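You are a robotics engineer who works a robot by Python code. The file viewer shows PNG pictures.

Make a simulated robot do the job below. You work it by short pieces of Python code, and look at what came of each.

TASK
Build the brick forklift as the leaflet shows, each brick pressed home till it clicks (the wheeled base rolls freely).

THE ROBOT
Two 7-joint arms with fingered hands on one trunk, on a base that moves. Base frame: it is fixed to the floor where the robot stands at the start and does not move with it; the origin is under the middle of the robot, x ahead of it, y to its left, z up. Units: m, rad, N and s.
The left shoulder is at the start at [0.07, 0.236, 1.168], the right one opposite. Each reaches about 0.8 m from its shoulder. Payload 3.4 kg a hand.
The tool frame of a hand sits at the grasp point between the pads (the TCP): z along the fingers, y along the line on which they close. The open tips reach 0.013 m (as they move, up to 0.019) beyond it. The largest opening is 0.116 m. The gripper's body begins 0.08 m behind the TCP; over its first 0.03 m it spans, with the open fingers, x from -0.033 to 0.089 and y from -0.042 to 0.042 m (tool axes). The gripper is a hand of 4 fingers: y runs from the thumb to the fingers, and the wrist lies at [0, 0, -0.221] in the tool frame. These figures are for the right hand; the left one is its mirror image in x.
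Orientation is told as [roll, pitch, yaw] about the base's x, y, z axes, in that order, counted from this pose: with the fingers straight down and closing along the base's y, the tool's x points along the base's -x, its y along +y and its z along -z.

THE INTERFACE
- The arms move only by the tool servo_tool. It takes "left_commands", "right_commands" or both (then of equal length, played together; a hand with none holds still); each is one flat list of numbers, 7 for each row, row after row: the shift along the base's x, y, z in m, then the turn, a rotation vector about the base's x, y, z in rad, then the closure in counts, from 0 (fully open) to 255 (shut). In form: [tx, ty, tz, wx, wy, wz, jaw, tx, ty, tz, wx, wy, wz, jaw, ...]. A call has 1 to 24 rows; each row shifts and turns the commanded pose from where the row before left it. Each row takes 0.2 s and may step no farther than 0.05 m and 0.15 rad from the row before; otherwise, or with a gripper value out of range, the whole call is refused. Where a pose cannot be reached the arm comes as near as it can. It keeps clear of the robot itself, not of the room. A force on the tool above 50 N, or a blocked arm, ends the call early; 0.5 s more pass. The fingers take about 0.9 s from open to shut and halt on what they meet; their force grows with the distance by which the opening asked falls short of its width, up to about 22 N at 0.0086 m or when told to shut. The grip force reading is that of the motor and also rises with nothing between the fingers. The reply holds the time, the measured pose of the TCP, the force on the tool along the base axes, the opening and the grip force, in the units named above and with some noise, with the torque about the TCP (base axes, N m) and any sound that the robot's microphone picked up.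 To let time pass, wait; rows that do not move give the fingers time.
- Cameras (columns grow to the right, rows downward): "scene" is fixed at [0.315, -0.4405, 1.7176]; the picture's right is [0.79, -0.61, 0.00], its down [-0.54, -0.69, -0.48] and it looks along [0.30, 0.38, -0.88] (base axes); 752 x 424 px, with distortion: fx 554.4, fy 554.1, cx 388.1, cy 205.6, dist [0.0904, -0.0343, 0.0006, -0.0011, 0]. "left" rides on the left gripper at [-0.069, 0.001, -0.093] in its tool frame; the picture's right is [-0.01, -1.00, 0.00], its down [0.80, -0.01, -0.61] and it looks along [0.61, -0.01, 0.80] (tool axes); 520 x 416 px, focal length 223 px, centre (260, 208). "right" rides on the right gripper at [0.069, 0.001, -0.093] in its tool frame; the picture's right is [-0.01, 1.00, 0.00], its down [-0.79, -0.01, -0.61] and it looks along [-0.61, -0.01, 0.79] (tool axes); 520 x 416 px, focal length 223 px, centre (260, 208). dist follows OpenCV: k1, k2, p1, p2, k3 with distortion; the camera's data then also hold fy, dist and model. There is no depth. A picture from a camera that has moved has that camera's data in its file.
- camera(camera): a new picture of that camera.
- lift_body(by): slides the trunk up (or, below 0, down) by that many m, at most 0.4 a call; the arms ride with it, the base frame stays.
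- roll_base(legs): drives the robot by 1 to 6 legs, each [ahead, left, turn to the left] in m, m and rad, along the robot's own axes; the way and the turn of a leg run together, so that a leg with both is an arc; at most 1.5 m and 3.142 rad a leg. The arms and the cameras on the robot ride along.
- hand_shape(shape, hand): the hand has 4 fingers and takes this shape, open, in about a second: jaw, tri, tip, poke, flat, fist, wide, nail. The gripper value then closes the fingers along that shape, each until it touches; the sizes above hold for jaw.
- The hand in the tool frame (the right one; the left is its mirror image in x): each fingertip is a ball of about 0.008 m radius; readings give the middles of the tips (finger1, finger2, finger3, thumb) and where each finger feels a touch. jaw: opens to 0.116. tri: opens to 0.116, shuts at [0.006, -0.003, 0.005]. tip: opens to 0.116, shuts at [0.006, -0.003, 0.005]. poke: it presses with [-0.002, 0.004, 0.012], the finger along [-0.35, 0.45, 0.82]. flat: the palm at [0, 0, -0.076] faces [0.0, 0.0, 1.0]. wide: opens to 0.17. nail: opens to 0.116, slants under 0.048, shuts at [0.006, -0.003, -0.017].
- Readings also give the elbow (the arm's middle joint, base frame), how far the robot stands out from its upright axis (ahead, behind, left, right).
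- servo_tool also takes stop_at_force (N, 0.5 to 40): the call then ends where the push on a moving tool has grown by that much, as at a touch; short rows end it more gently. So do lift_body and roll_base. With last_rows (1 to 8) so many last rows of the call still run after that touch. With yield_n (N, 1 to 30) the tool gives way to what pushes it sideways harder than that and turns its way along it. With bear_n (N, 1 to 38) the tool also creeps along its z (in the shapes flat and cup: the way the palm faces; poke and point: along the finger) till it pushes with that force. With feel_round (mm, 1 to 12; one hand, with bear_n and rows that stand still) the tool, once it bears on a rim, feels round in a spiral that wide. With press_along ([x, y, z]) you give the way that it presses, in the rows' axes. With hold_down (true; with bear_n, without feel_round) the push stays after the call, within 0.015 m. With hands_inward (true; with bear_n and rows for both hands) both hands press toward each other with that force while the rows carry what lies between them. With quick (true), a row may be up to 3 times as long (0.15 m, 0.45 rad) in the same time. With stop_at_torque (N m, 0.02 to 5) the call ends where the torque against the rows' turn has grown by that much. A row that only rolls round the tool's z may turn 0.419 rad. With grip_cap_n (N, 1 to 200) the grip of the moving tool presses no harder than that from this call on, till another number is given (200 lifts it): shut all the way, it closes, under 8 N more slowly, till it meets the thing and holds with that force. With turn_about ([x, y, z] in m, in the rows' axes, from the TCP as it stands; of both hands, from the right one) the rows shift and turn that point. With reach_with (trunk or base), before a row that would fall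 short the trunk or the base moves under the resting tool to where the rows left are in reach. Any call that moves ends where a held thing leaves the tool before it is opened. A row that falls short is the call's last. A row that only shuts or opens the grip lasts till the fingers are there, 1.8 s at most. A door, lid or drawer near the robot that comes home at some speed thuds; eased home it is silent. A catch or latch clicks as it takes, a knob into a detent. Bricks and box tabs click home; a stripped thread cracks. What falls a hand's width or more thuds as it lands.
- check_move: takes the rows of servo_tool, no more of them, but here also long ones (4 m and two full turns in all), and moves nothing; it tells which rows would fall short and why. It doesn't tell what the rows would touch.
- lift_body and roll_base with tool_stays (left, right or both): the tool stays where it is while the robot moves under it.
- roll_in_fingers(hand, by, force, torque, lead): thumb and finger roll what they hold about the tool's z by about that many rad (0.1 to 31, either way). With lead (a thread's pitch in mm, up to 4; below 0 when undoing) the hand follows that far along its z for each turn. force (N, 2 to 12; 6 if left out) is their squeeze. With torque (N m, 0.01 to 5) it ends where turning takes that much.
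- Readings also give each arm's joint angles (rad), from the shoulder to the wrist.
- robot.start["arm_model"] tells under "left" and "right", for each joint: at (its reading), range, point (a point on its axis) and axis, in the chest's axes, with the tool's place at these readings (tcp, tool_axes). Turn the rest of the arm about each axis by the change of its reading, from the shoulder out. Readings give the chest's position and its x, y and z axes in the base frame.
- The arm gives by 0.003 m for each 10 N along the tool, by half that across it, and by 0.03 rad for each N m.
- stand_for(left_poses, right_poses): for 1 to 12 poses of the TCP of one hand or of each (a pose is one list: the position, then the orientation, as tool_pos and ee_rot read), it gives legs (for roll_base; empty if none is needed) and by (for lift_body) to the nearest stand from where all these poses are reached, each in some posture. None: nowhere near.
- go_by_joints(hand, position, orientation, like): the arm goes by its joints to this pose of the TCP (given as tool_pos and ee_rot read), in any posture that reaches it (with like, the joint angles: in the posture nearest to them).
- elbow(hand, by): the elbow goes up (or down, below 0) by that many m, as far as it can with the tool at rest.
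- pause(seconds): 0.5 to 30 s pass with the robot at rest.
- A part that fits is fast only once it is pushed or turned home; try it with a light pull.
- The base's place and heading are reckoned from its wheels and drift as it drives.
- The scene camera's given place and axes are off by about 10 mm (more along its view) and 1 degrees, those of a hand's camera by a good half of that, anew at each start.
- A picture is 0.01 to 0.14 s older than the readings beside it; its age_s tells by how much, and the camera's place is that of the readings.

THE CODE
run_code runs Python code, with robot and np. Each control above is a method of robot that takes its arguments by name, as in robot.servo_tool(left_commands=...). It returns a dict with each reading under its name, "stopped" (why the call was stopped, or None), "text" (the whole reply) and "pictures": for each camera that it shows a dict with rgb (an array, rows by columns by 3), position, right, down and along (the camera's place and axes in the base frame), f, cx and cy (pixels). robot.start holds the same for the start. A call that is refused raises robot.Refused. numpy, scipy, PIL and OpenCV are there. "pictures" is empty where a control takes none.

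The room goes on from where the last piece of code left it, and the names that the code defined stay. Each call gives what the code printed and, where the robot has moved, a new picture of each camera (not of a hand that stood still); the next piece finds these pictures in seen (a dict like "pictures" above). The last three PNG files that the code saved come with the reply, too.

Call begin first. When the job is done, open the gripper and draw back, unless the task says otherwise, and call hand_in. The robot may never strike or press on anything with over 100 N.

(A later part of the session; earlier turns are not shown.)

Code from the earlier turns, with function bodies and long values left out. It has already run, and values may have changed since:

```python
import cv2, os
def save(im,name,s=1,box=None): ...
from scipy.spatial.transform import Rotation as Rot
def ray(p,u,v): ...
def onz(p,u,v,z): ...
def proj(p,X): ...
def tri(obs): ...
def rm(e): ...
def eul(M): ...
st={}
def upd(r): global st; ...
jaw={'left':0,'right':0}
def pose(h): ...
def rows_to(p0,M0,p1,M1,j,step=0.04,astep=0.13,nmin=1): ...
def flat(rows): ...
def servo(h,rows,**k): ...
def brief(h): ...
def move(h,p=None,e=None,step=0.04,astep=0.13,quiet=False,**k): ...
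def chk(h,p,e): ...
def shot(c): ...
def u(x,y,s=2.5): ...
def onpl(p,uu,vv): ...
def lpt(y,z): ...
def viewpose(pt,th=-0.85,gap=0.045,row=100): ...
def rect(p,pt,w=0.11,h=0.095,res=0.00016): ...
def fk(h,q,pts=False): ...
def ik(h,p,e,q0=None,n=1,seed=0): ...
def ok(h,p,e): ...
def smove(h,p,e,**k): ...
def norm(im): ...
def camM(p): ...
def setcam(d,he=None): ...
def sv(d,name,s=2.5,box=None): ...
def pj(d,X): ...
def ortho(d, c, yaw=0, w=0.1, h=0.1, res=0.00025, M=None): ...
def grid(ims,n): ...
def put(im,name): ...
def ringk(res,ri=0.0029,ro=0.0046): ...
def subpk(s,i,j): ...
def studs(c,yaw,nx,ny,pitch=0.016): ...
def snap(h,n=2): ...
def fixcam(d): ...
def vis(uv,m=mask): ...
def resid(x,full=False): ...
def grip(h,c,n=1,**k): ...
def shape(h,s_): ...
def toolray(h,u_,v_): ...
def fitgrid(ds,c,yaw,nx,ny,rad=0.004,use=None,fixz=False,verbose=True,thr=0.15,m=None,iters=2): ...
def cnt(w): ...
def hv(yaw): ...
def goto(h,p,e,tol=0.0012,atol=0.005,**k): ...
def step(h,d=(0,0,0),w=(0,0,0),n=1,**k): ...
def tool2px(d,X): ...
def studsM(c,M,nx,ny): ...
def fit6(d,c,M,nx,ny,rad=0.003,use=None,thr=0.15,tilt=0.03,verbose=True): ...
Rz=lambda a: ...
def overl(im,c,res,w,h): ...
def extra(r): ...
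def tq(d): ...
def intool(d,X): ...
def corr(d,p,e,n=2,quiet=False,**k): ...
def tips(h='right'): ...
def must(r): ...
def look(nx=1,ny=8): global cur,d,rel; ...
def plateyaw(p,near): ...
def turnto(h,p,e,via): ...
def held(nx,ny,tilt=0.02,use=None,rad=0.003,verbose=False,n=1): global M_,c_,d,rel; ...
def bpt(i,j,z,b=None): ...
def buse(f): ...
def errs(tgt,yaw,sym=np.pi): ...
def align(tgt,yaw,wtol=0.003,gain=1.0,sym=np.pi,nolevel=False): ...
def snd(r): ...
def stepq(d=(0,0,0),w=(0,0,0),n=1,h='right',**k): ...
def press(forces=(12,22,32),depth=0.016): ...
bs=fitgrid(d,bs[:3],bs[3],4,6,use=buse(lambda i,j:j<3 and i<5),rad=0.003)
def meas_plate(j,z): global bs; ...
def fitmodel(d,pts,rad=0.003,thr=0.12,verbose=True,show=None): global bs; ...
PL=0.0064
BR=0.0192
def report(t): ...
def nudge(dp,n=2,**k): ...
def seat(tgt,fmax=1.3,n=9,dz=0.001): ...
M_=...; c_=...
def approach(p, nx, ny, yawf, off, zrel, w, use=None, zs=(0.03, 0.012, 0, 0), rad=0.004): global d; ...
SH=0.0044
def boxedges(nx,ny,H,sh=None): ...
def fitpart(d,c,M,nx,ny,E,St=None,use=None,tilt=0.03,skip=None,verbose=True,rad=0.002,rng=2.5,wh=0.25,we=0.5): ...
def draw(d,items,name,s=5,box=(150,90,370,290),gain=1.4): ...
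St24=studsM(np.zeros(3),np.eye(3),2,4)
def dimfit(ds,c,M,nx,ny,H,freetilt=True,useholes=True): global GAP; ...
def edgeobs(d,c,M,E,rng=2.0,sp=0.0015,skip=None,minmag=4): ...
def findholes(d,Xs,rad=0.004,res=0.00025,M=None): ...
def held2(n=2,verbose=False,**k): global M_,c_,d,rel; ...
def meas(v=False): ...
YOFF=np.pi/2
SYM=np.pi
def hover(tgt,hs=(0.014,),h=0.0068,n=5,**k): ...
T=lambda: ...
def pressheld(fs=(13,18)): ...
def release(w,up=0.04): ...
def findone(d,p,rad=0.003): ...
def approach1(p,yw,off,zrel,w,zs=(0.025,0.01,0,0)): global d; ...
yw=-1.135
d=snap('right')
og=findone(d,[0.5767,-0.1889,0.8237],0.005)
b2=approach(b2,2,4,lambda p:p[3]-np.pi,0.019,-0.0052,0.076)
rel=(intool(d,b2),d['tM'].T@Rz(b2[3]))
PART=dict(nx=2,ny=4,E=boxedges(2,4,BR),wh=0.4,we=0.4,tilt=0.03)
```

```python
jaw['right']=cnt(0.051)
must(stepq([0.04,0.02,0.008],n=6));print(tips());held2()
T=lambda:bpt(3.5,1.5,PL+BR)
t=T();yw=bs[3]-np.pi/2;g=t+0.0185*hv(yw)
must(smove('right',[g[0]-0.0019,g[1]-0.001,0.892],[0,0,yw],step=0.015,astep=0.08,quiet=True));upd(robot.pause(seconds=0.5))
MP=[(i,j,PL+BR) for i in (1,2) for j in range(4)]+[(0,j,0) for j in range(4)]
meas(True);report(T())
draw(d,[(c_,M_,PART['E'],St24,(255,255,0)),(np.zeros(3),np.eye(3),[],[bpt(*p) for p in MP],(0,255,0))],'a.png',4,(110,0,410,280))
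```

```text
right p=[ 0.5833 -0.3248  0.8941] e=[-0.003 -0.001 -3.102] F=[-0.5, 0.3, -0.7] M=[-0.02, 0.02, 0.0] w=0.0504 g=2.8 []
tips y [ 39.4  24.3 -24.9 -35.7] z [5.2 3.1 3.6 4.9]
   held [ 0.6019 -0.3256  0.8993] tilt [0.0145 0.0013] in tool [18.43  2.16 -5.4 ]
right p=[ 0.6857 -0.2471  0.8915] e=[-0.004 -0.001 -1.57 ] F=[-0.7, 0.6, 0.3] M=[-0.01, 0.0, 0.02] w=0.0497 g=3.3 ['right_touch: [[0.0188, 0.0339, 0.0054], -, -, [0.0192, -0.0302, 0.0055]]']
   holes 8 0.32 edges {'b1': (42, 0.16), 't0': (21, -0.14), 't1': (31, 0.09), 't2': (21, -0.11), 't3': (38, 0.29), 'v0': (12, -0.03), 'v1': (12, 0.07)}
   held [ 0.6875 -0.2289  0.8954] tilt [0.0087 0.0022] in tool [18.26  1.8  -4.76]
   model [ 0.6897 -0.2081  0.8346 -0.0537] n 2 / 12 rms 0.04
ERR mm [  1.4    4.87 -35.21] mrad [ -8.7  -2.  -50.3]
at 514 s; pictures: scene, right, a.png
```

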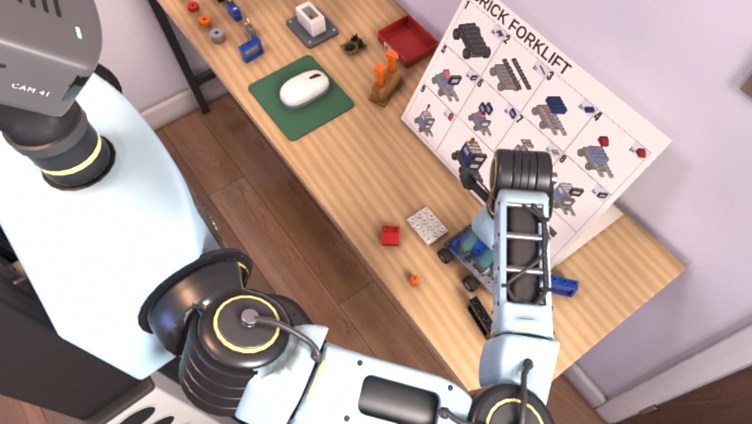

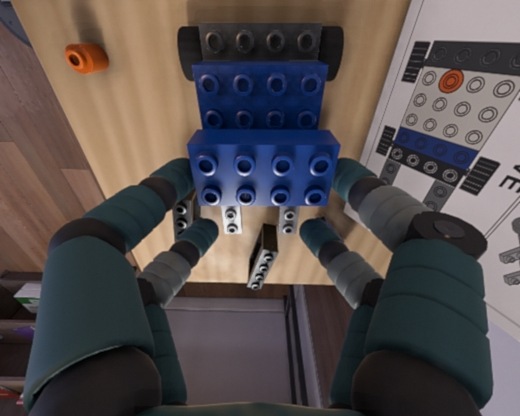

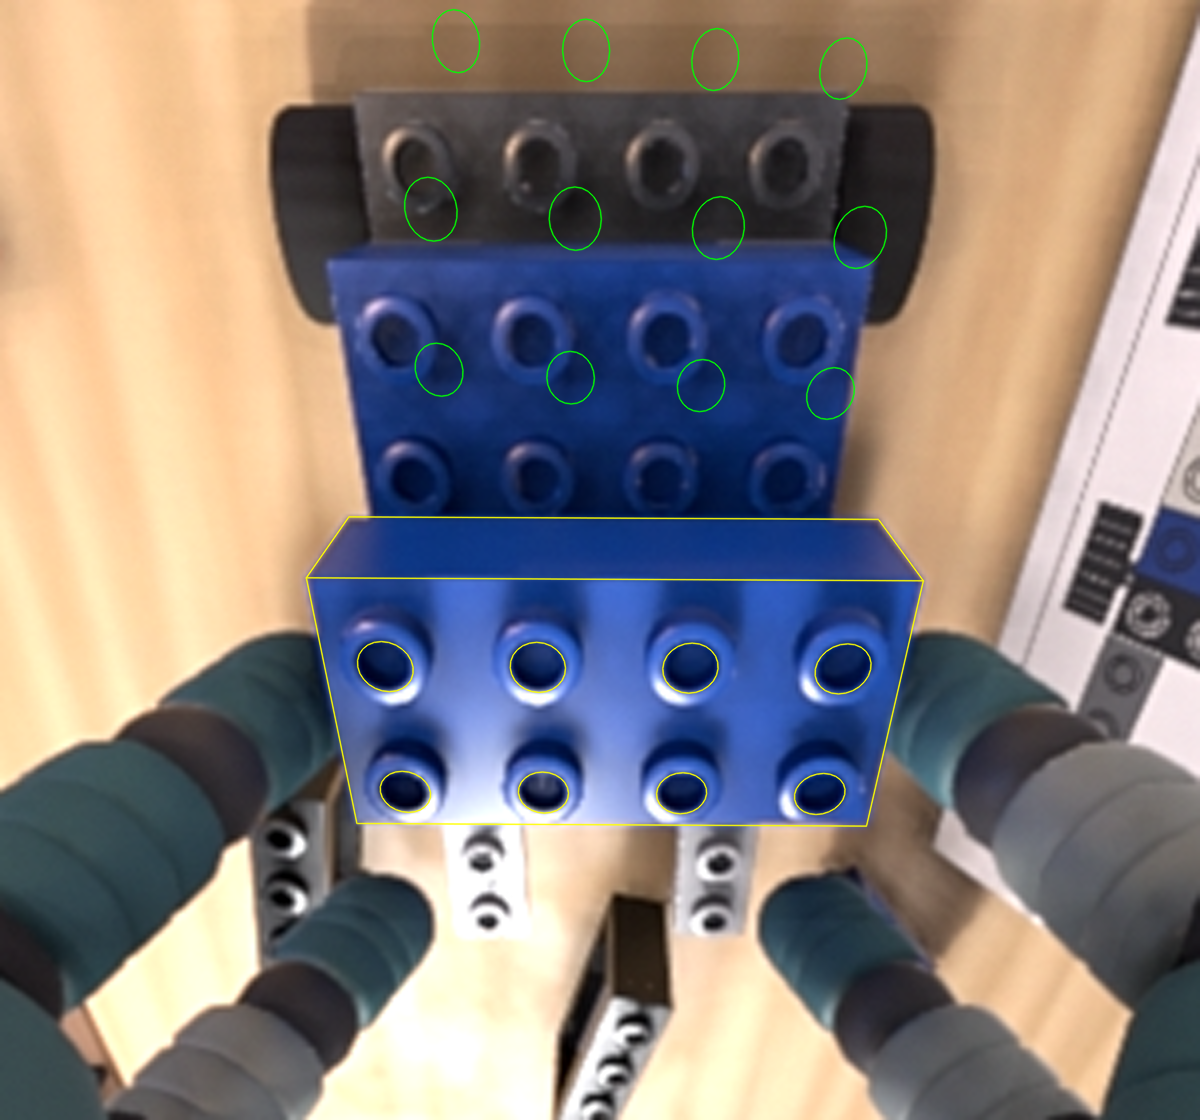

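```python
def findmodel(d,pts,ry=0.022,rx=0.004,yaw=None):
    global bs
    b=bs.copy();b[2]=0.8365
    if yaw is not None: b[3]=yaw
    res=0.0004;K=ringk(res);tot=0
    for p in pts:
        im,W=ortho(d,bpt(*p,b=b),w=2*rx+0.012,h=2*ry+0.012,res=res)
        tot=tot+np.clip(cv2.filter2D(np.log(np.clip(im.mean(2),1,None)+10).astype('f4'),-1,K),-0.3,0.4)
    m=int(0.006/res);sub=tot[m:-m,m:-m];i,j=np.unravel_index(sub.argmax(),sub.shape)
    sh=W[i+m,j+m]-bpt(*pts[-1],b=b);b[:2]+=sh[:2];bs=b
    other=sub.copy();other[max(0,i-12):i+12]=-9
    print('   shift',sh[:2]*1000,'score',sub.max()/len(pts),'next',other.max()/len(pts))
    return fitmodel(d,pts)
bs=np.array([0.6869,-0.2118,0.8365,0.001])
findmodel(d,MP)
upd(robot.pause(seconds=2));meas();report(T())
draw(d,[(c_,M_,PART['E'],St24,(255,255,0)),(np.zeros(3),np.eye(3),[],[bpt(*p) for p in MP],(0,255,0))],'a.png',3,(110,0,410,280))
```

```text
shift [-1.6 -7.6] score 0.3986578 next 0.16156127
   model [ 0.6856 -0.2193  0.8365  0.0007] n 12 / 12 rms 0.23
   held [ 0.6874 -0.2289  0.8956] tilt [0.0058 0.0028] in tool [18.27  1.71 -4.96]
   model [ 0.6856 -0.2193  0.8366  0.0013] n 12 / 12 rms 0.2
ERR mm [ -1.77  -6.41 -33.46] mrad [-5.8 -2.8  1.5]
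at 516 s; pictures: scene, a.png
```

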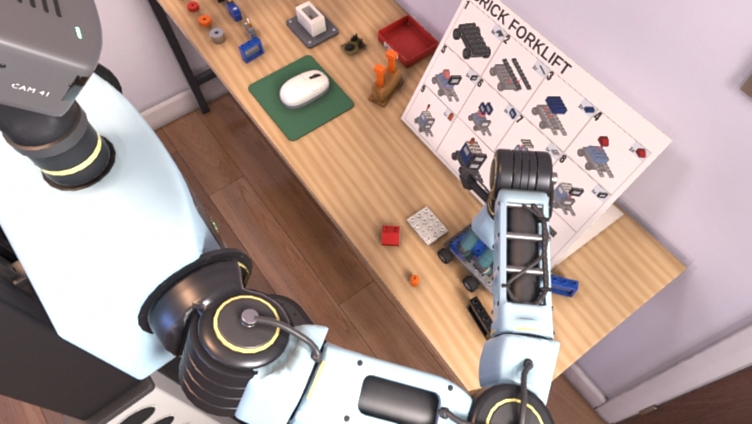

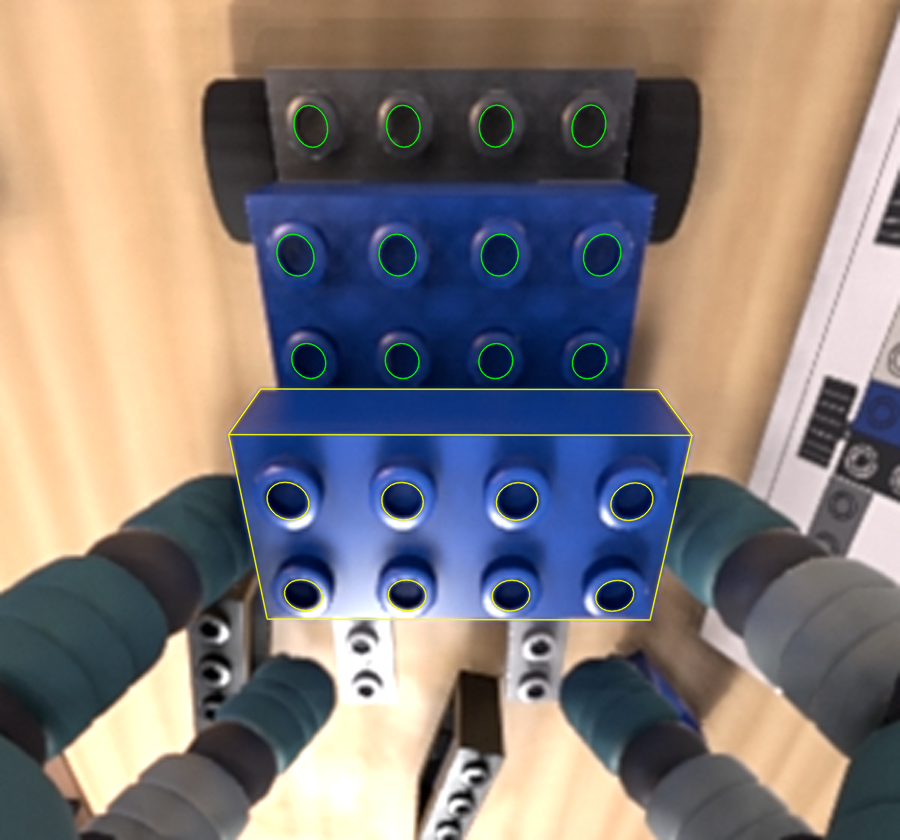

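```python
def fwd(x): return Rz(bs[3])@np.array([0,-x,0])
T0_=T
align(T()+fwd(0.003)+[0,0,0.027],bs[3]+YOFF)
meas();report(T())
align(T()+fwd(0.0025)+[0,0,0.009],bs[3]+YOFF,wtol=0.006)
meas();report(T())
align(T()+fwd(0.0012)+[0,0,0.0068],bs[3]+YOFF,wtol=0.006)
meas(True);report(T())
```

```text
held [ 0.6868 -0.2379  0.8898] tilt [ 0.0004 -0.0056] in tool [18.31  1.96 -4.75]
   model [ 0.6857 -0.2186  0.8374  0.0009] n 10 / 12 rms 0.24
ERR mm [ -1.15   3.3  -26.84] mrad [-0.4  5.6  2.2]
   held [ 0.6847 -0.2364  0.8717] tilt [ 0.0037 -0.011 ] in tool [18.36  1.63 -4.98]
   model [ 0.6859 -0.2184  0.8372  0.001 ] n 10 / 12 rms 0.27
ERR mm [ 1.15  1.98 -8.9 ] mrad [-3.7 11.  -0.5]
   holes 8 0.34 edges {'b1': (9, -0.41), 't0': (21, -0.03), 't1': (42, 0.03), 't2': (19, -0.13), 't3': (37, 0.04), 'v0': (10, 0.1), 'v1': (11, -0.19)}
   held [ 0.6863 -0.2369  0.8699] tilt [0.0071 0.0042] in tool [18.37  1.74 -5.01]
   model [ 0.6853 -0.2191  0.8368 -0.0012] n 9 / 12 rms 0.24
ERR mm [-1.03  1.76 -7.55] mrad [-7.1 -4.2 -1.2]
at 521 s; pictures: scene, right
```

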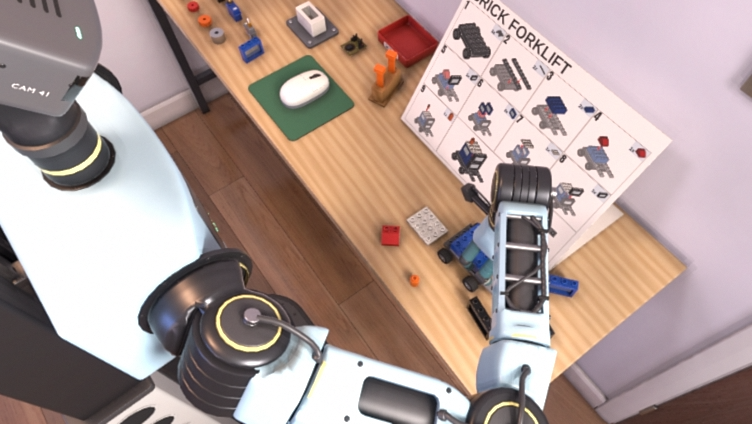

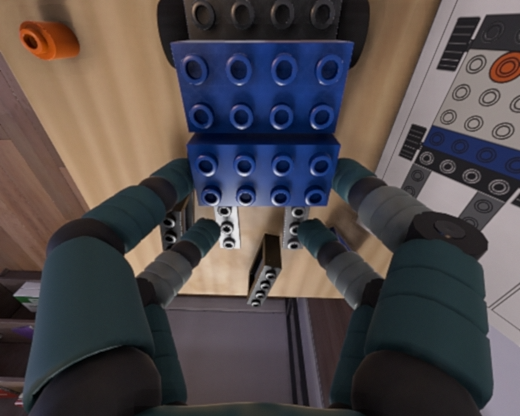

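```python
PART['skip']=('b1','v0','v1');PART['tilt']=0.015
def fine(tgt,n=4,tol=0.0004):
    for k in range(n):
        e,w=errs(tgt(),bs[3]+YOFF,SYM)
        if np.abs(e[:2]).max()<tol: break
        nudge([e[0]*0.8,e[1]*0.8,e[2]*0.5]);meas();report(T())
fine(lambda:T()+fwd(0.0003)+[0,0,0.0062])
def seat(tgt,fmax=1.3,n=9,dz=0.001):
    for k in range(n):
        e,w=errs(tgt(),bs[3]+YOFF,SYM)
        g=0.7 if (e[2]<-0.0046 or np.abs(e[:2]).max()>0.0008) else 0
        F=nudge([e[0]*g,e[1]*g,-dz if np.abs(e[:2]).max()<0.0008 else 0]);meas();report(T())
        if F[2]>fmax: break
seat(lambda:T()+fwd(0.0002),fmax=2)
```

```text
F [ 0.01 -0.07  0.15] M [0.0, 0.01, -0.01] [] []
   held [ 0.6855 -0.2358  0.8694] tilt [0.0002 0.003 ] in tool [18.43  1.93 -5.21]
   model [ 0.6856 -0.2199  0.8363 -0.0021] n 8 / 12 rms 0.14
ERR mm [ 0.04 -0.06 -7.52] mrad [-0.2 -3.  -2.7]
F [-0.22 -0.15  0.  ] M [0.0, -0.02, 0.01] [] []
   held [ 0.6852 -0.2357  0.8685] tilt [-0.004   0.0038] in tool [18.38  1.86 -5.22]
   model [ 0.6854 -0.2197  0.8362 -0.0023] n 8 / 12 rms 0.14
ERR mm [ 0.13  0.06 -6.72] mrad [ 4.  -3.8 -3.2]
F [-0.04 -0.02 -0.16] M [-0.03, -0.04, 0.0] [] []
   held [ 0.6856 -0.2341  0.8677] tilt [0.0016 0.0009] in tool [18.48  1.43 -4.87]
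   model [ 0.6866 -0.2183  0.8371 -0.0015] n 8 / 12 rms 0.15
ERR mm [ 0.97 -0.2  -4.94] mrad [-1.6 -0.9 -2.4]
F [-0.24 -0.24 -0.22] M [0.03, 0.02, 0.0] [] []
   held [ 0.6869 -0.2345  0.8673] tilt [0.0014 0.0037] in tool [18.49  1.62 -5.  ]
   model [ 0.6858 -0.2183  0.8367 -0.002 ] n 8 / 12 rms 0.13
ERR mm [-1.18  0.15 -5.04] mrad [-1.4 -3.7 -0.4]
F [ 0.13  0.24 -0.09] M [-0.01, 0.0, 0.01] [] []
   held [ 0.6868 -0.2351  0.8675] tilt [-0.011   0.0127] in tool [18.4   2.   -5.19]
   model [ 0.6861 -0.2192  0.8366 -0.0016] n 8 / 12 rms 0.14
ERR mm [-0.7  -0.11 -5.28] mrad [ 10.9 -12.7  -1.6]
F [ 0.25 -0.2   0.18] M [0.03, -0.03, 0.0] [] []
   held [ 0.6857 -0.2356  0.8675] tilt [-0.0061  0.0029] in tool [18.52  1.71 -4.91]
   model [ 0.6863 -0.2191  0.8375 -0.0017] n 8 / 12 rms 0.14
ERR mm [ 0.65  0.49 -4.45] mrad [ 6.1 -2.9 -2.7]
F [ 0.51 -0.12  0.97] M [-0.01, -0.03, -0.04] [] []
   held [ 0.6861 -0.2355  0.8662] tilt [ 0.0206 -0.0024] in tool [18.22  1.97 -5.16]
   model [ 0.6867 -0.2183  0.8372 -0.0012] n 8 / 12 rms 0.13
ERR mm [ 0.57  1.2  -3.4 ] mrad [-20.6   2.4   0.6]
F [0.13 0.48 0.24] M [0.0, 0.02, -0.03] [] []
   held [ 0.6855 -0.2349  0.866 ] tilt [ 0.0112 -0.0006] in tool [18.28  1.81 -4.95]
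   model [ 0.6859 -0.2188  0.8369 -0.0077] n 8 / 12 rms 0.13
ERR mm [ 0.23  0.18 -3.48] mrad [-11.2   0.7 -10. ]
F [-0.9  -0.04  0.84] M [0.03, -0.04, -0.04] [] []
   held [ 0.6861 -0.2364  0.8649] tilt [ 0.0223 -0.0037] in tool [18.26  1.5  -5.48]
   model [ 0.686  -0.2201  0.8366 -0.0072] n 8 / 12 rms 0.14
ERR mm [-0.13  0.3  -2.67] mrad [-22.3   3.7  -2.5]
F [-0.1  -0.19  0.82] M [0.01, 0.01, -0.02] [] []
   held [ 0.6862 -0.2364  0.8647] tilt [ 0.0211 -0.0056] in tool [18.18  1.45 -5.33]
   model [ 0.6862 -0.22    0.8366 -0.006 ] n 8 / 12 rms 0.14
ERR mm [-0.1   0.37 -2.47] mrad [-21.1   5.6  -3.5]
at 537 s; pictures: scene, right
```

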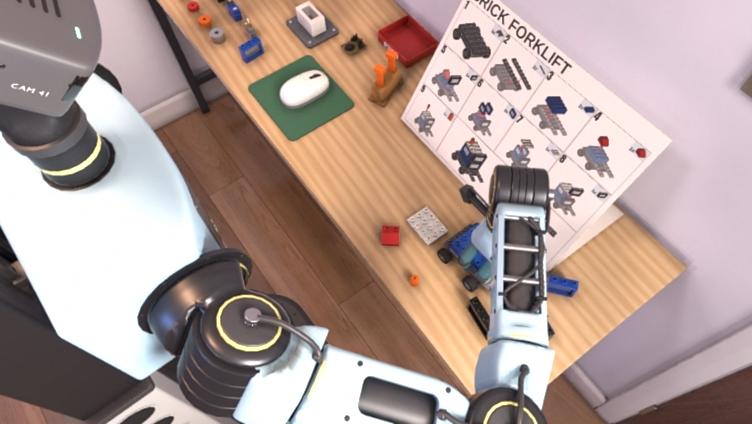

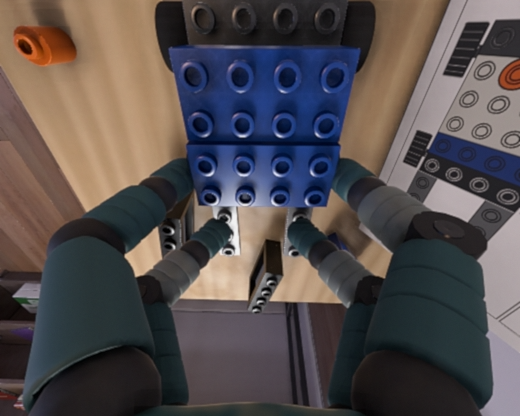

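```python
r=must(stepq(n=6,bear_n=4));meas();report(T())
if 'click' not in r['text']:
    release(0.076,0.035)
    grip('right',255,1,grip_cap_n=200)
    t=T();goto('right',[t[0],t[1],0.892],[0,0,bs[3]],step=0.02)
    d=snap('right');MP2=[(i,0,PL) for i in range(5,9)]+[(1,0,PL+BR),(2,0,PL+BR),(0,0,0)]
    findmodel(d,MP2,ry=0.012)
    draw(d,[(np.zeros(3),np.eye(3),[],[bpt(*p) for p in MP2+[(3,0,PL+BR),(4,0,PL+BR)]],(0,255,0))],'a.png',3,(60,40,410,280))
```

```text
right p=[ 0.685  -0.2534  0.8591] e=[-0.007 -0.007 -1.572] F=[-0.4, 0.6, 2.9] M=[0.05, 0.01, 0.0] w=0.0509 g=2.6 ['right_mean force: [-0.67, -0.07, 3.19]']
   held [ 0.686  -0.235   0.8649] tilt [ 0.0244 -0.0081] in tool [18.2   1.49 -6.17]
   model [ 0.6861 -0.2186  0.837  -0.0062] n 8 / 12 rms 0.14
ERR mm [-0.06  0.41 -2.31] mrad [-24.4   8.2  -3.4]
right p=[ 0.6854 -0.2536  0.859 ] e=[-0.009 -0.007 -1.572] F=[-0.7, 0.3, 3.1] M=[0.04, 0.01, 0.02] w=0.052 g=1.9 []
right p=[ 0.6852 -0.2541  0.8934] e=[-0.009 -0.009 -1.572] F=[0.0, -0.2, 0.2] M=[-0.02, 0.02, -0.01] w=0.0759 g=0.1 []
right p=[ 0.6867 -0.2334  0.8913] e=[-0.002  0.004 -0.004] F=[0.7, 0.4, -0.5] M=[0.01, 0.05, 0.02] w=0.0 g=22.2
   shift [ 0.  -0.4] score 0.39469743 next 0.13889615
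   model [ 0.6866 -0.2193  0.8368 -0.0041] n 6 / 7 rms 0.07
at 550 s; pictures: scene, right, a.png
```

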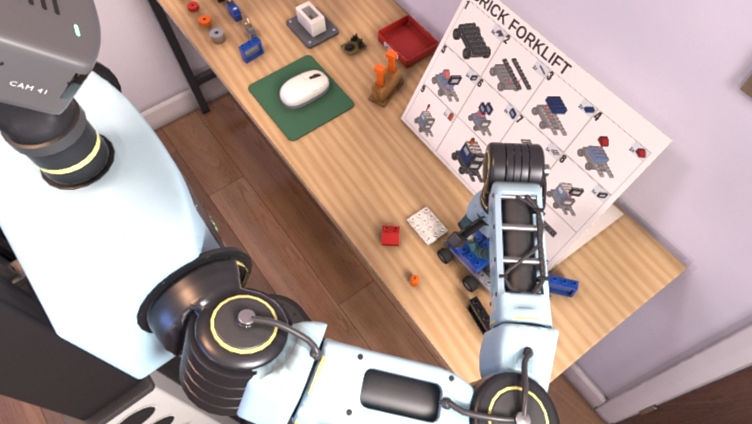

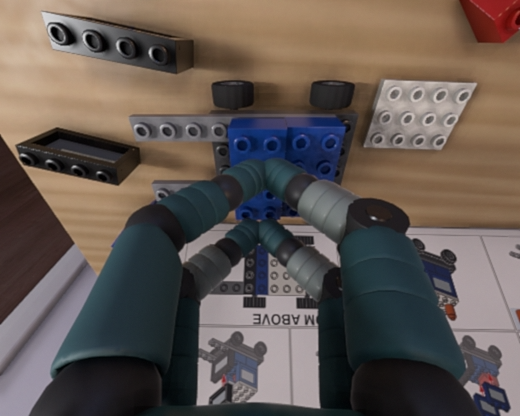

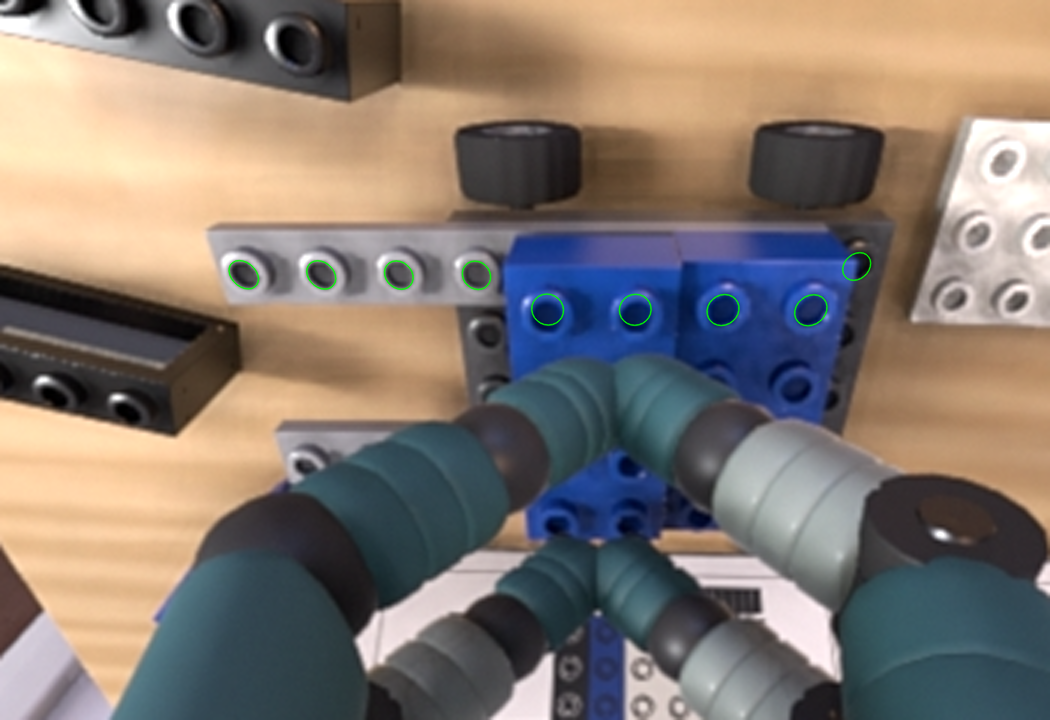

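```python
t=T();corr(d,[t[0],t[1],0.883],[0,0,bs[3]])
r=press((10,18,28),0.013)
def unpress():
    F=st['right_wrist_force'][2]
    must(stepq([0,0,max(0.003,F*0.0004)],n=8))
    must(stepq([0,0,0.025],n=5))
unpress()
```

```text
corr [ 0.197  -1.4951 -8.2635] [ 1.9837 -4.0081 -0.1441] right p=[ 0.6859 -0.2358  0.8833] e=[-0.002  0.004 -0.004] F=[-0.8, -0.2, -0.1] M=[-0.02, -0.01, 0.02] w=0.0 g=21.6
STOPPED stopped in row 9 (right hand): the force on the tool changed by as much as was asked; the commanded pose now lies on the row's line, as far along as the tool got
right p=[ 0.6869 -0.2355  0.8789] e=[ 0.001  0.008 -0.003] F=[0.6, -0.9, 1.6] M=[-0.01, 0.01, 0.01] w=0.0 g=21.4 []
right p=[ 0.686  -0.2345  0.8763] e=[ 0.     0.002 -0.005] F=[0.8, -0.1, 10.5] M=[0.03, -0.01, -0.05] w=0.0 g=21.7 ['right_mean force: [0.36, 0.05, 8.0]']
right p=[ 0.6863 -0.2335  0.8741] e=[ 0.001  0.001 -0.006] F=[-0.4, 0.7, 17.9] M=[0.01, 0.08, -0.09] w=0.0 g=21.4 ['right_mean force: [0.09, -0.06, 14.4]', 'heard: click']
>> ['heard: click']
right p=[ 0.6861 -0.2352  0.8747] e=[ 0.     0.005 -0.006] F=[0.9, 0.5, 3.1] M=[-0.02, 0.01, -0.05] w=0.0 g=21.9 []
right p=[ 0.6863 -0.2344  0.8988] e=[ 0.     0.005 -0.004] F=[0.3, 0.0, 1.0] M=[-0.01, 0.02, -0.04] w=0.0 g=21.8 []
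at 561 s; pictures: scene, right
```

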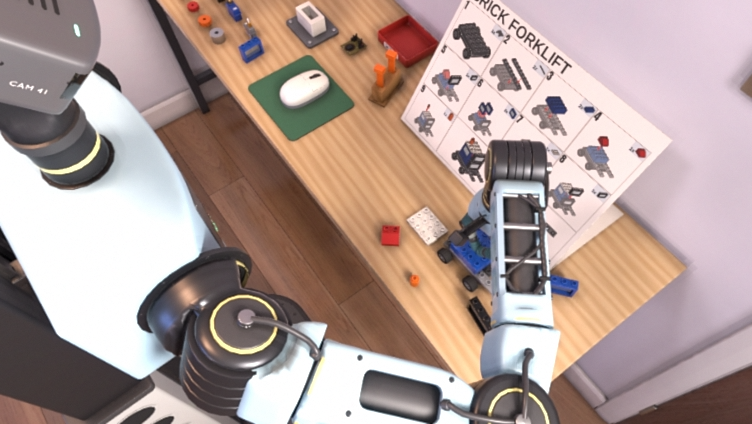

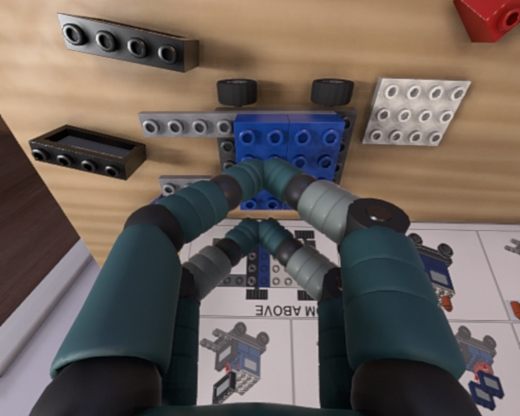

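```python
jaw['right']=cnt(0.09)
goto('right',[0.686,-0.235,0.90],[0,0,-1.571])
d=snap('right');MP=[(i,j,PL+BR) for i in (1,2) for j in range(4)]+[(0,j,0) for j in range(4)];findmodel(d,MP)
c_,M_=fit6(d,bpt(3.5,1.5,PL+BR),Rz(bs[3]+np.pi/2),2,4);print('second blue minus home',(c_-bpt(3.5,1.5,PL+BR))*1000)
jaw['right']=cnt(0.046)
must(smove('right',[0.60,-0.12,0.90],[0,0,-2.3],quiet=True))
goto('right',[0.59,-0.10,0.87],[0,0,-2.3])
d=snap('right')
c=[0.60,-0.09,0.8237]
put(overl(ortho(d,c,w=0.08,h=0.08,res=0.0001)[0]*1.3,c,0.0001,0.08,0.08),'a.png')
```

```text
right p=[ 0.6858 -0.2341  0.9009] e=[ 0.004  0.002 -1.572] F=[0.3, -0.4, 0.6] M=[0.01, 0.0, 0.01] w=0.0912 g=0.0
   shift [-1.2  1.2] score 0.3993647 next 0.28543845
   model [ 0.6855 -0.2182  0.8371 -0.0036] n 11 / 12 rms 0.28
fit6 [ 0.6855 -0.2338  0.8627] [ 0.0001 -0.0222  1.5675] n 8 rms 0.08 in tool [ 0.0002 -0.0004  0.0382]
second blue minus home [ 0.0987  0.3724 -0.0046]
right p=[ 0.5897 -0.0994  0.8706] e=[-0.001 -0.001 -2.297] F=[-0.1, -0.1, 0.7] M=[-0.01, 0.01, 0.0] w=0.0455 g=0.1
at 570 s; pictures: scene, right, a.png
```

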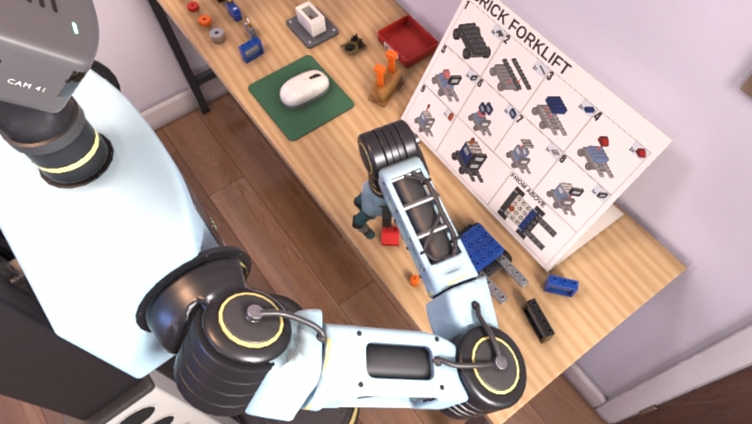

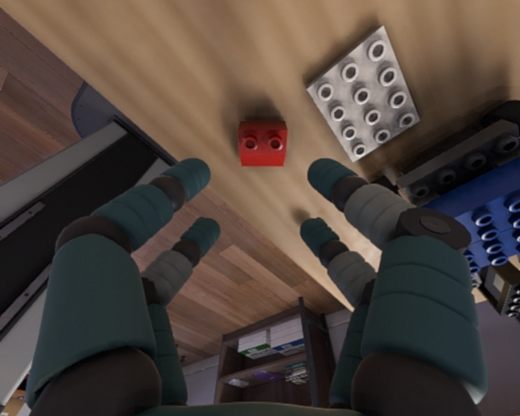

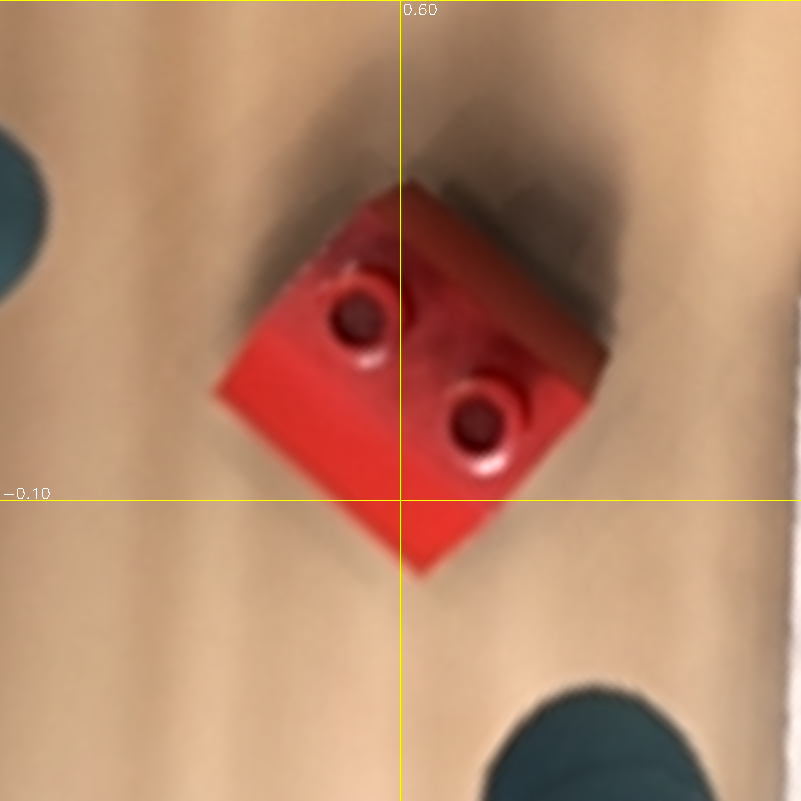

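```python
def slopeedges(lip=0.0034):
    a=0.0079;b=0.0159;t=-SH;u_=-SH-BR;f=0.0239;V=lambda *x:np.array(x,float);up=V(0,0,1);bk=V(-1,0,0);sl=V(.7,0,.7)
    E=[(V(-a,-b,t),V(-a,b,t),bk,up,'rt'),(V(-a,-b,u_),V(-a,b,u_),bk,bk,'rb'),(V(f,-b,u_+lip),V(f,b,u_+lip),sl,sl,'lip')]
    for s_ in(-1,1):
        sd=V(0,s_,0)
        E+=[(V(-a,s_*b,t),V(-a,s_*b,u_),bk,sd,'v%d'%s_),(V(-a,s_*b,t),V(a,s_*b,t),up,sd,'t%d'%s_),(V(a,s_*b,t),V(f,s_*b,u_+lip),sl,sd,'s%d'%s_)]
    return E
St12=studsM(np.zeros(3),np.eye(3),1,2)
def approachE(c,M,yawf,off,zrel,w,zs=(0.025,0.01,0,0),first=False):
    global d,c_,M_,rel
    jaw['right']=cnt(w);kw=dict(PART);kw['tilt']=0.002
    def refit(c,M):
        M=Rz(np.arctan2(M[1,0],M[0,0]));return fitpart(d,c,M,verbose=False,**kw)
    c,M=refit(c,M)
    for z in zs:
        yw=yawf(np.arctan2(M[1,0],M[0,0]));g=c+off*hv(yw)
        corr(d,[g[0],g[1],c[2]+zrel+z],[0,0,yw],quiet=True)
        d=snap('right');c,M=refit(c,M);print('   ',c,'in tool',(intool(d,c)*1000).round(2),'dyaw',round(yawf(np.arctan2(M[1,0],M[0,0]))-st['right_ee_rot'][2],4),st['right_wrist_force'])
    c_,M_=c,M;rel=(intool(d,c),d['tM'].T@M)
PART=dict(nx=1,ny=2,E=slopeedges(),wh=0.3,we=0.4,tilt=0.02)
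c_,M_=fitpart(d,[0.6018,-0.0872,0.8237],Rz(-2.285),**{**PART,'tilt':0.002})
approachE(c_,M_,lambda y:y,0.022,-0.006,0.044)
held2(verbose=True)
draw(d,[(c_,M_,PART['E'],St12,(255,255,0))],'a.png',6,(170,100,350,260))
```

```text
holes 2 0.1 edges {'lip': (21, 0.01), 'rt': (8, -0.1), 's-1': (14, -0.04), 's1': (14, 0.02), 't-1': (10, -0.0), 't1': (10, -0.21), 'v-1': (12, 0.01), 'v1': (12, -0.12)}
    [ 0.6008 -0.087   0.8233] in tool [22.01 -0.83 18.44] dyaw 0.0025 [-0.6, -0.2, -0.6]
    [ 0.6012 -0.0878  0.8238] in tool [22.35  0.49  4.25] dyaw 0.0045 [-0.9, -0.1, -0.6]
    [ 0.6013 -0.089   0.8237] in tool [21.62 -0.16 -5.5 ] dyaw 0.0037 [0.5, 0.4, -0.1]
    [ 0.602  -0.0877  0.8234] in tool [21.8   0.22 -6.64] dyaw -0.0053 [0.6, 0.3, 0.5]
   holes 2 0.17 edges {'lip': (21, -0.07), 'rt': (15, -0.13), 's-1': (14, 0.12), 's1': (14, -0.14), 't-1': (10, 0.07), 't1': (6, -0.21), 'v-1': (9, 0.32), 'v1': (10, -0.42)}
   held [ 0.602  -0.0877  0.8233] tilt [-0.0374  0.0365] in tool [21.79  0.24 -6.61]
at 576 s; pictures: scene, right, a.png
```

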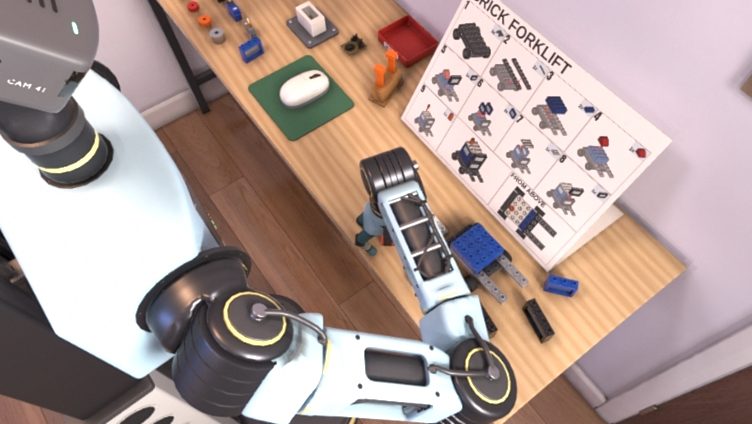

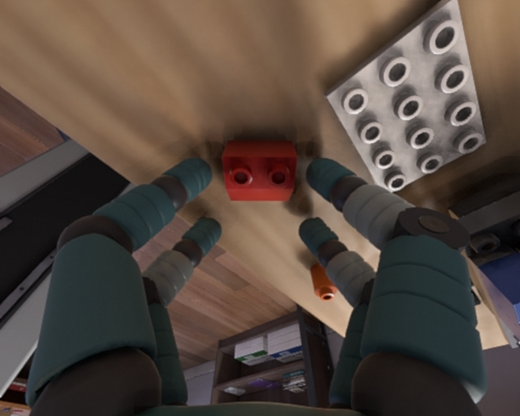

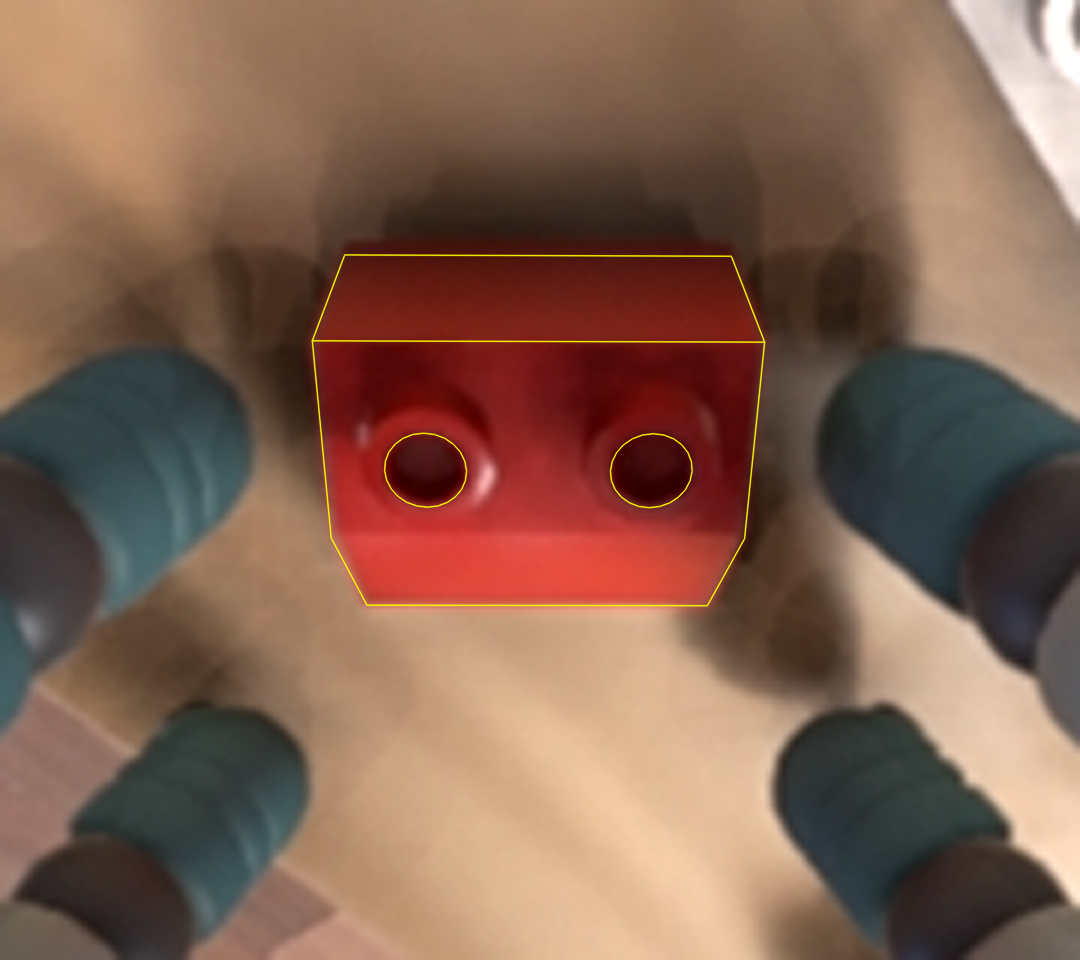

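```python
Mf=Rz(np.arctan2(M_[1,0],M_[0,0]));best=[]
for lip in (0.0034,0.004,0.0046,0.0052,0.0058,0.0064):
    c1,M1=fitpart(d,c_,Mf,**{**PART,'E':slopeedges(lip),'tilt':0.05},verbose=False);tl=Rot.from_matrix(Mf.T@M1).as_rotvec();print(lip,tl,intool(d,c1)*1000);best.append((abs(tl[1]),lip))
PART['E']=slopeedges(min(best)[1]);rel=(rel[0],d['tM'].T@Mf)
jaw['right']=cnt(0.019)
must(step('right',n=7,grip_cap_n=12));print(tips());held2(verbose=True)
must(stepq([0,0,0.008],n=3));held2(verbose=True)
must(stepq([0,0,0.07],n=8));held2(verbose=True)
draw(d,[(c_,M_,PART['E'],St12,(255,255,0))],'a.png',6,(170,100,350,260))
```

```text
0.0034 [-0.0028 -0.0521 -0.0001] [21.7955  0.2392 -6.6169]
0.004 [-0.003  -0.0414  0.0001] [21.7346  0.2355 -6.5258]
0.0046 [-0.0029 -0.0302  0.0001] [21.6836  0.2318 -6.4568]
0.0052 [-0.0027 -0.0187  0.    ] [21.6326  0.2284 -6.3893]
0.0058 [-0.0021 -0.007  -0.0003] [21.5742  0.2234 -6.308 ]
0.0064 [-0.0023  0.0048 -0.    ] [21.5119  0.2217 -6.2162]
right p=[ 0.5871 -0.1045  0.8166] e=[ 0.006  0.001 -2.287] F=[0.1, -0.1, -0.2] M=[-0.01, 0.02, -0.02] w=0.024 g=12.1 ['right_mean force: [-0.38, -0.06, -0.12]', 'right_touch: [[0.0192, 0.0159, 0.004], -, -, [0.0184, -0.0153, 0.0041]]']
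tips y [ 22.4   6.8  -6.9 -20.1] z [ 4.1 -0.5  0.1  4.2]
   holes 2 0.39 edges {'lip': (21, -0.07), 'rt': (21, -0.07), 's-1': (13, 0.13), 's1': (13, -0.16), 't-1': (10, 0.02), 't1': (3, -0.04), 'v-1': (10, 0.21), 'v1': (9, -0.15)}
   held [ 0.6022 -0.0884  0.8237] tilt [0.0164 0.0112] in tool [21.43  0.9  -6.93]
right p=[ 0.5869 -0.1058  0.8261] e=[ 0.008  0.001 -2.287] F=[-0.6, -0.8, 0.6] M=[-0.01, 0.01, 0.01] w=0.0241 g=12.2 []
   holes 2 0.39 edges {'lip': (21, -0.15), 'rb': (20, 0.11), 'rt': (21, -0.07), 's-1': (13, 0.18), 's1': (13, -0.07), 't-1': (9, 0.06), 't1': (3, 0.12), 'v-1': (12, 0.09), 'v1': (12, 0.11)}
   held [ 0.6009 -0.0894  0.8325] tilt [0.0156 0.0084] in tool [21.43  0.79 -6.92]
right p=[ 0.5862 -0.1049  0.8953] e=[ 0.008  0.001 -2.287] F=[0.0, -1.0, 0.0] M=[0.0, -0.03, -0.01] w=0.0241 g=11.9 []
   holes 2 0.36 edges {'lip': (21, -0.2), 'rb': (21, 0.18), 'rt': (21, -0.07), 's-1': (13, 0.15), 's1': (13, -0.16), 't-1': (6, -0.14), 't1': (2, 0.01), 'v-1': (12, -0.05), 'v1': (12, 0.05)}
   held [ 0.6009 -0.0891  0.9019] tilt [0.0143 0.0085] in tool [21.31  0.83 -6.62]
at 581 s; pictures: scene, right, a.png
```

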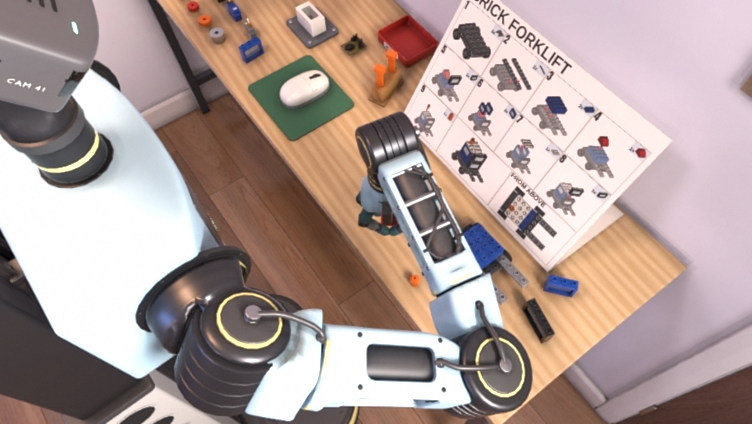

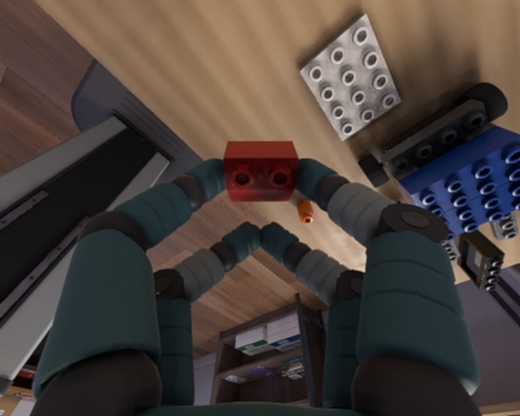

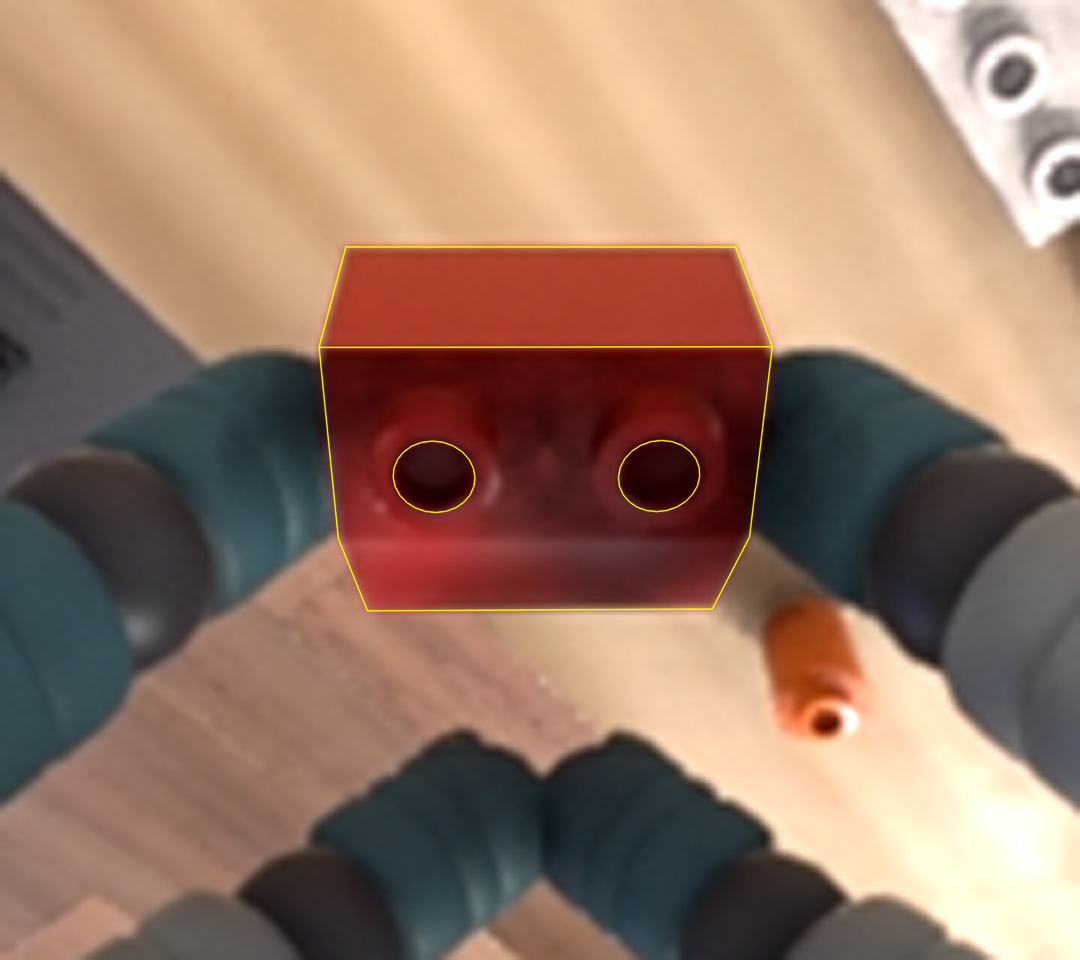

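```python
T=lambda:bpt(1,1.5,PL+2*BR);YOFF=-np.pi/2;SYM=2*np.pi
t=T();yw=bs[3]-np.pi/2;g=t+0.0213*hv(yw)
must(smove('right',[g[0],g[1],0.90],[0,0,yw],step=0.015,astep=0.08,quiet=True));upd(robot.pause(seconds=0.5))
MP=[(0,j,0) for j in range(4)]+[(1,0,PL+BR),(1,3,PL+BR)]+[(4,j,PL+BR) for j in range(4)]+[(3,0,PL+BR),(3,3,PL+BR)]
held2();findmodel(d,MP,ry=0.012)
def show(St,box=(130,30,390,280),s=4):
    draw(d,[(c_,M_,PART['E'],St,(255,255,0)),(np.zeros(3),np.eye(3),[],[bpt(*p) for p in MP],(0,255,0))],'a.png',s,box)
show(St12)
```

```text
right p=[ 0.6859 -0.217   0.901 ] e=[-0.007  0.    -1.577] F=[-0.3, -0.3, 0.0] M=[-0.04, 0.02, -0.01] w=0.0241 g=11.7 ['right_touch: [[0.0189, 0.0162, 0.0035], -, -, [0.0194, -0.0153, 0.0039]]']
   held [ 0.6868 -0.1955  0.9071] tilt [0.0066 0.0232] in tool [21.48  0.62 -7.02]
   shift [ 0. -0.] score 0.3543009 next 0.111637615
   model [ 0.6857 -0.2184  0.8363 -0.0003] n 9 / 12 rms 0.25
at 584 s; pictures: scene, right, a.png
```

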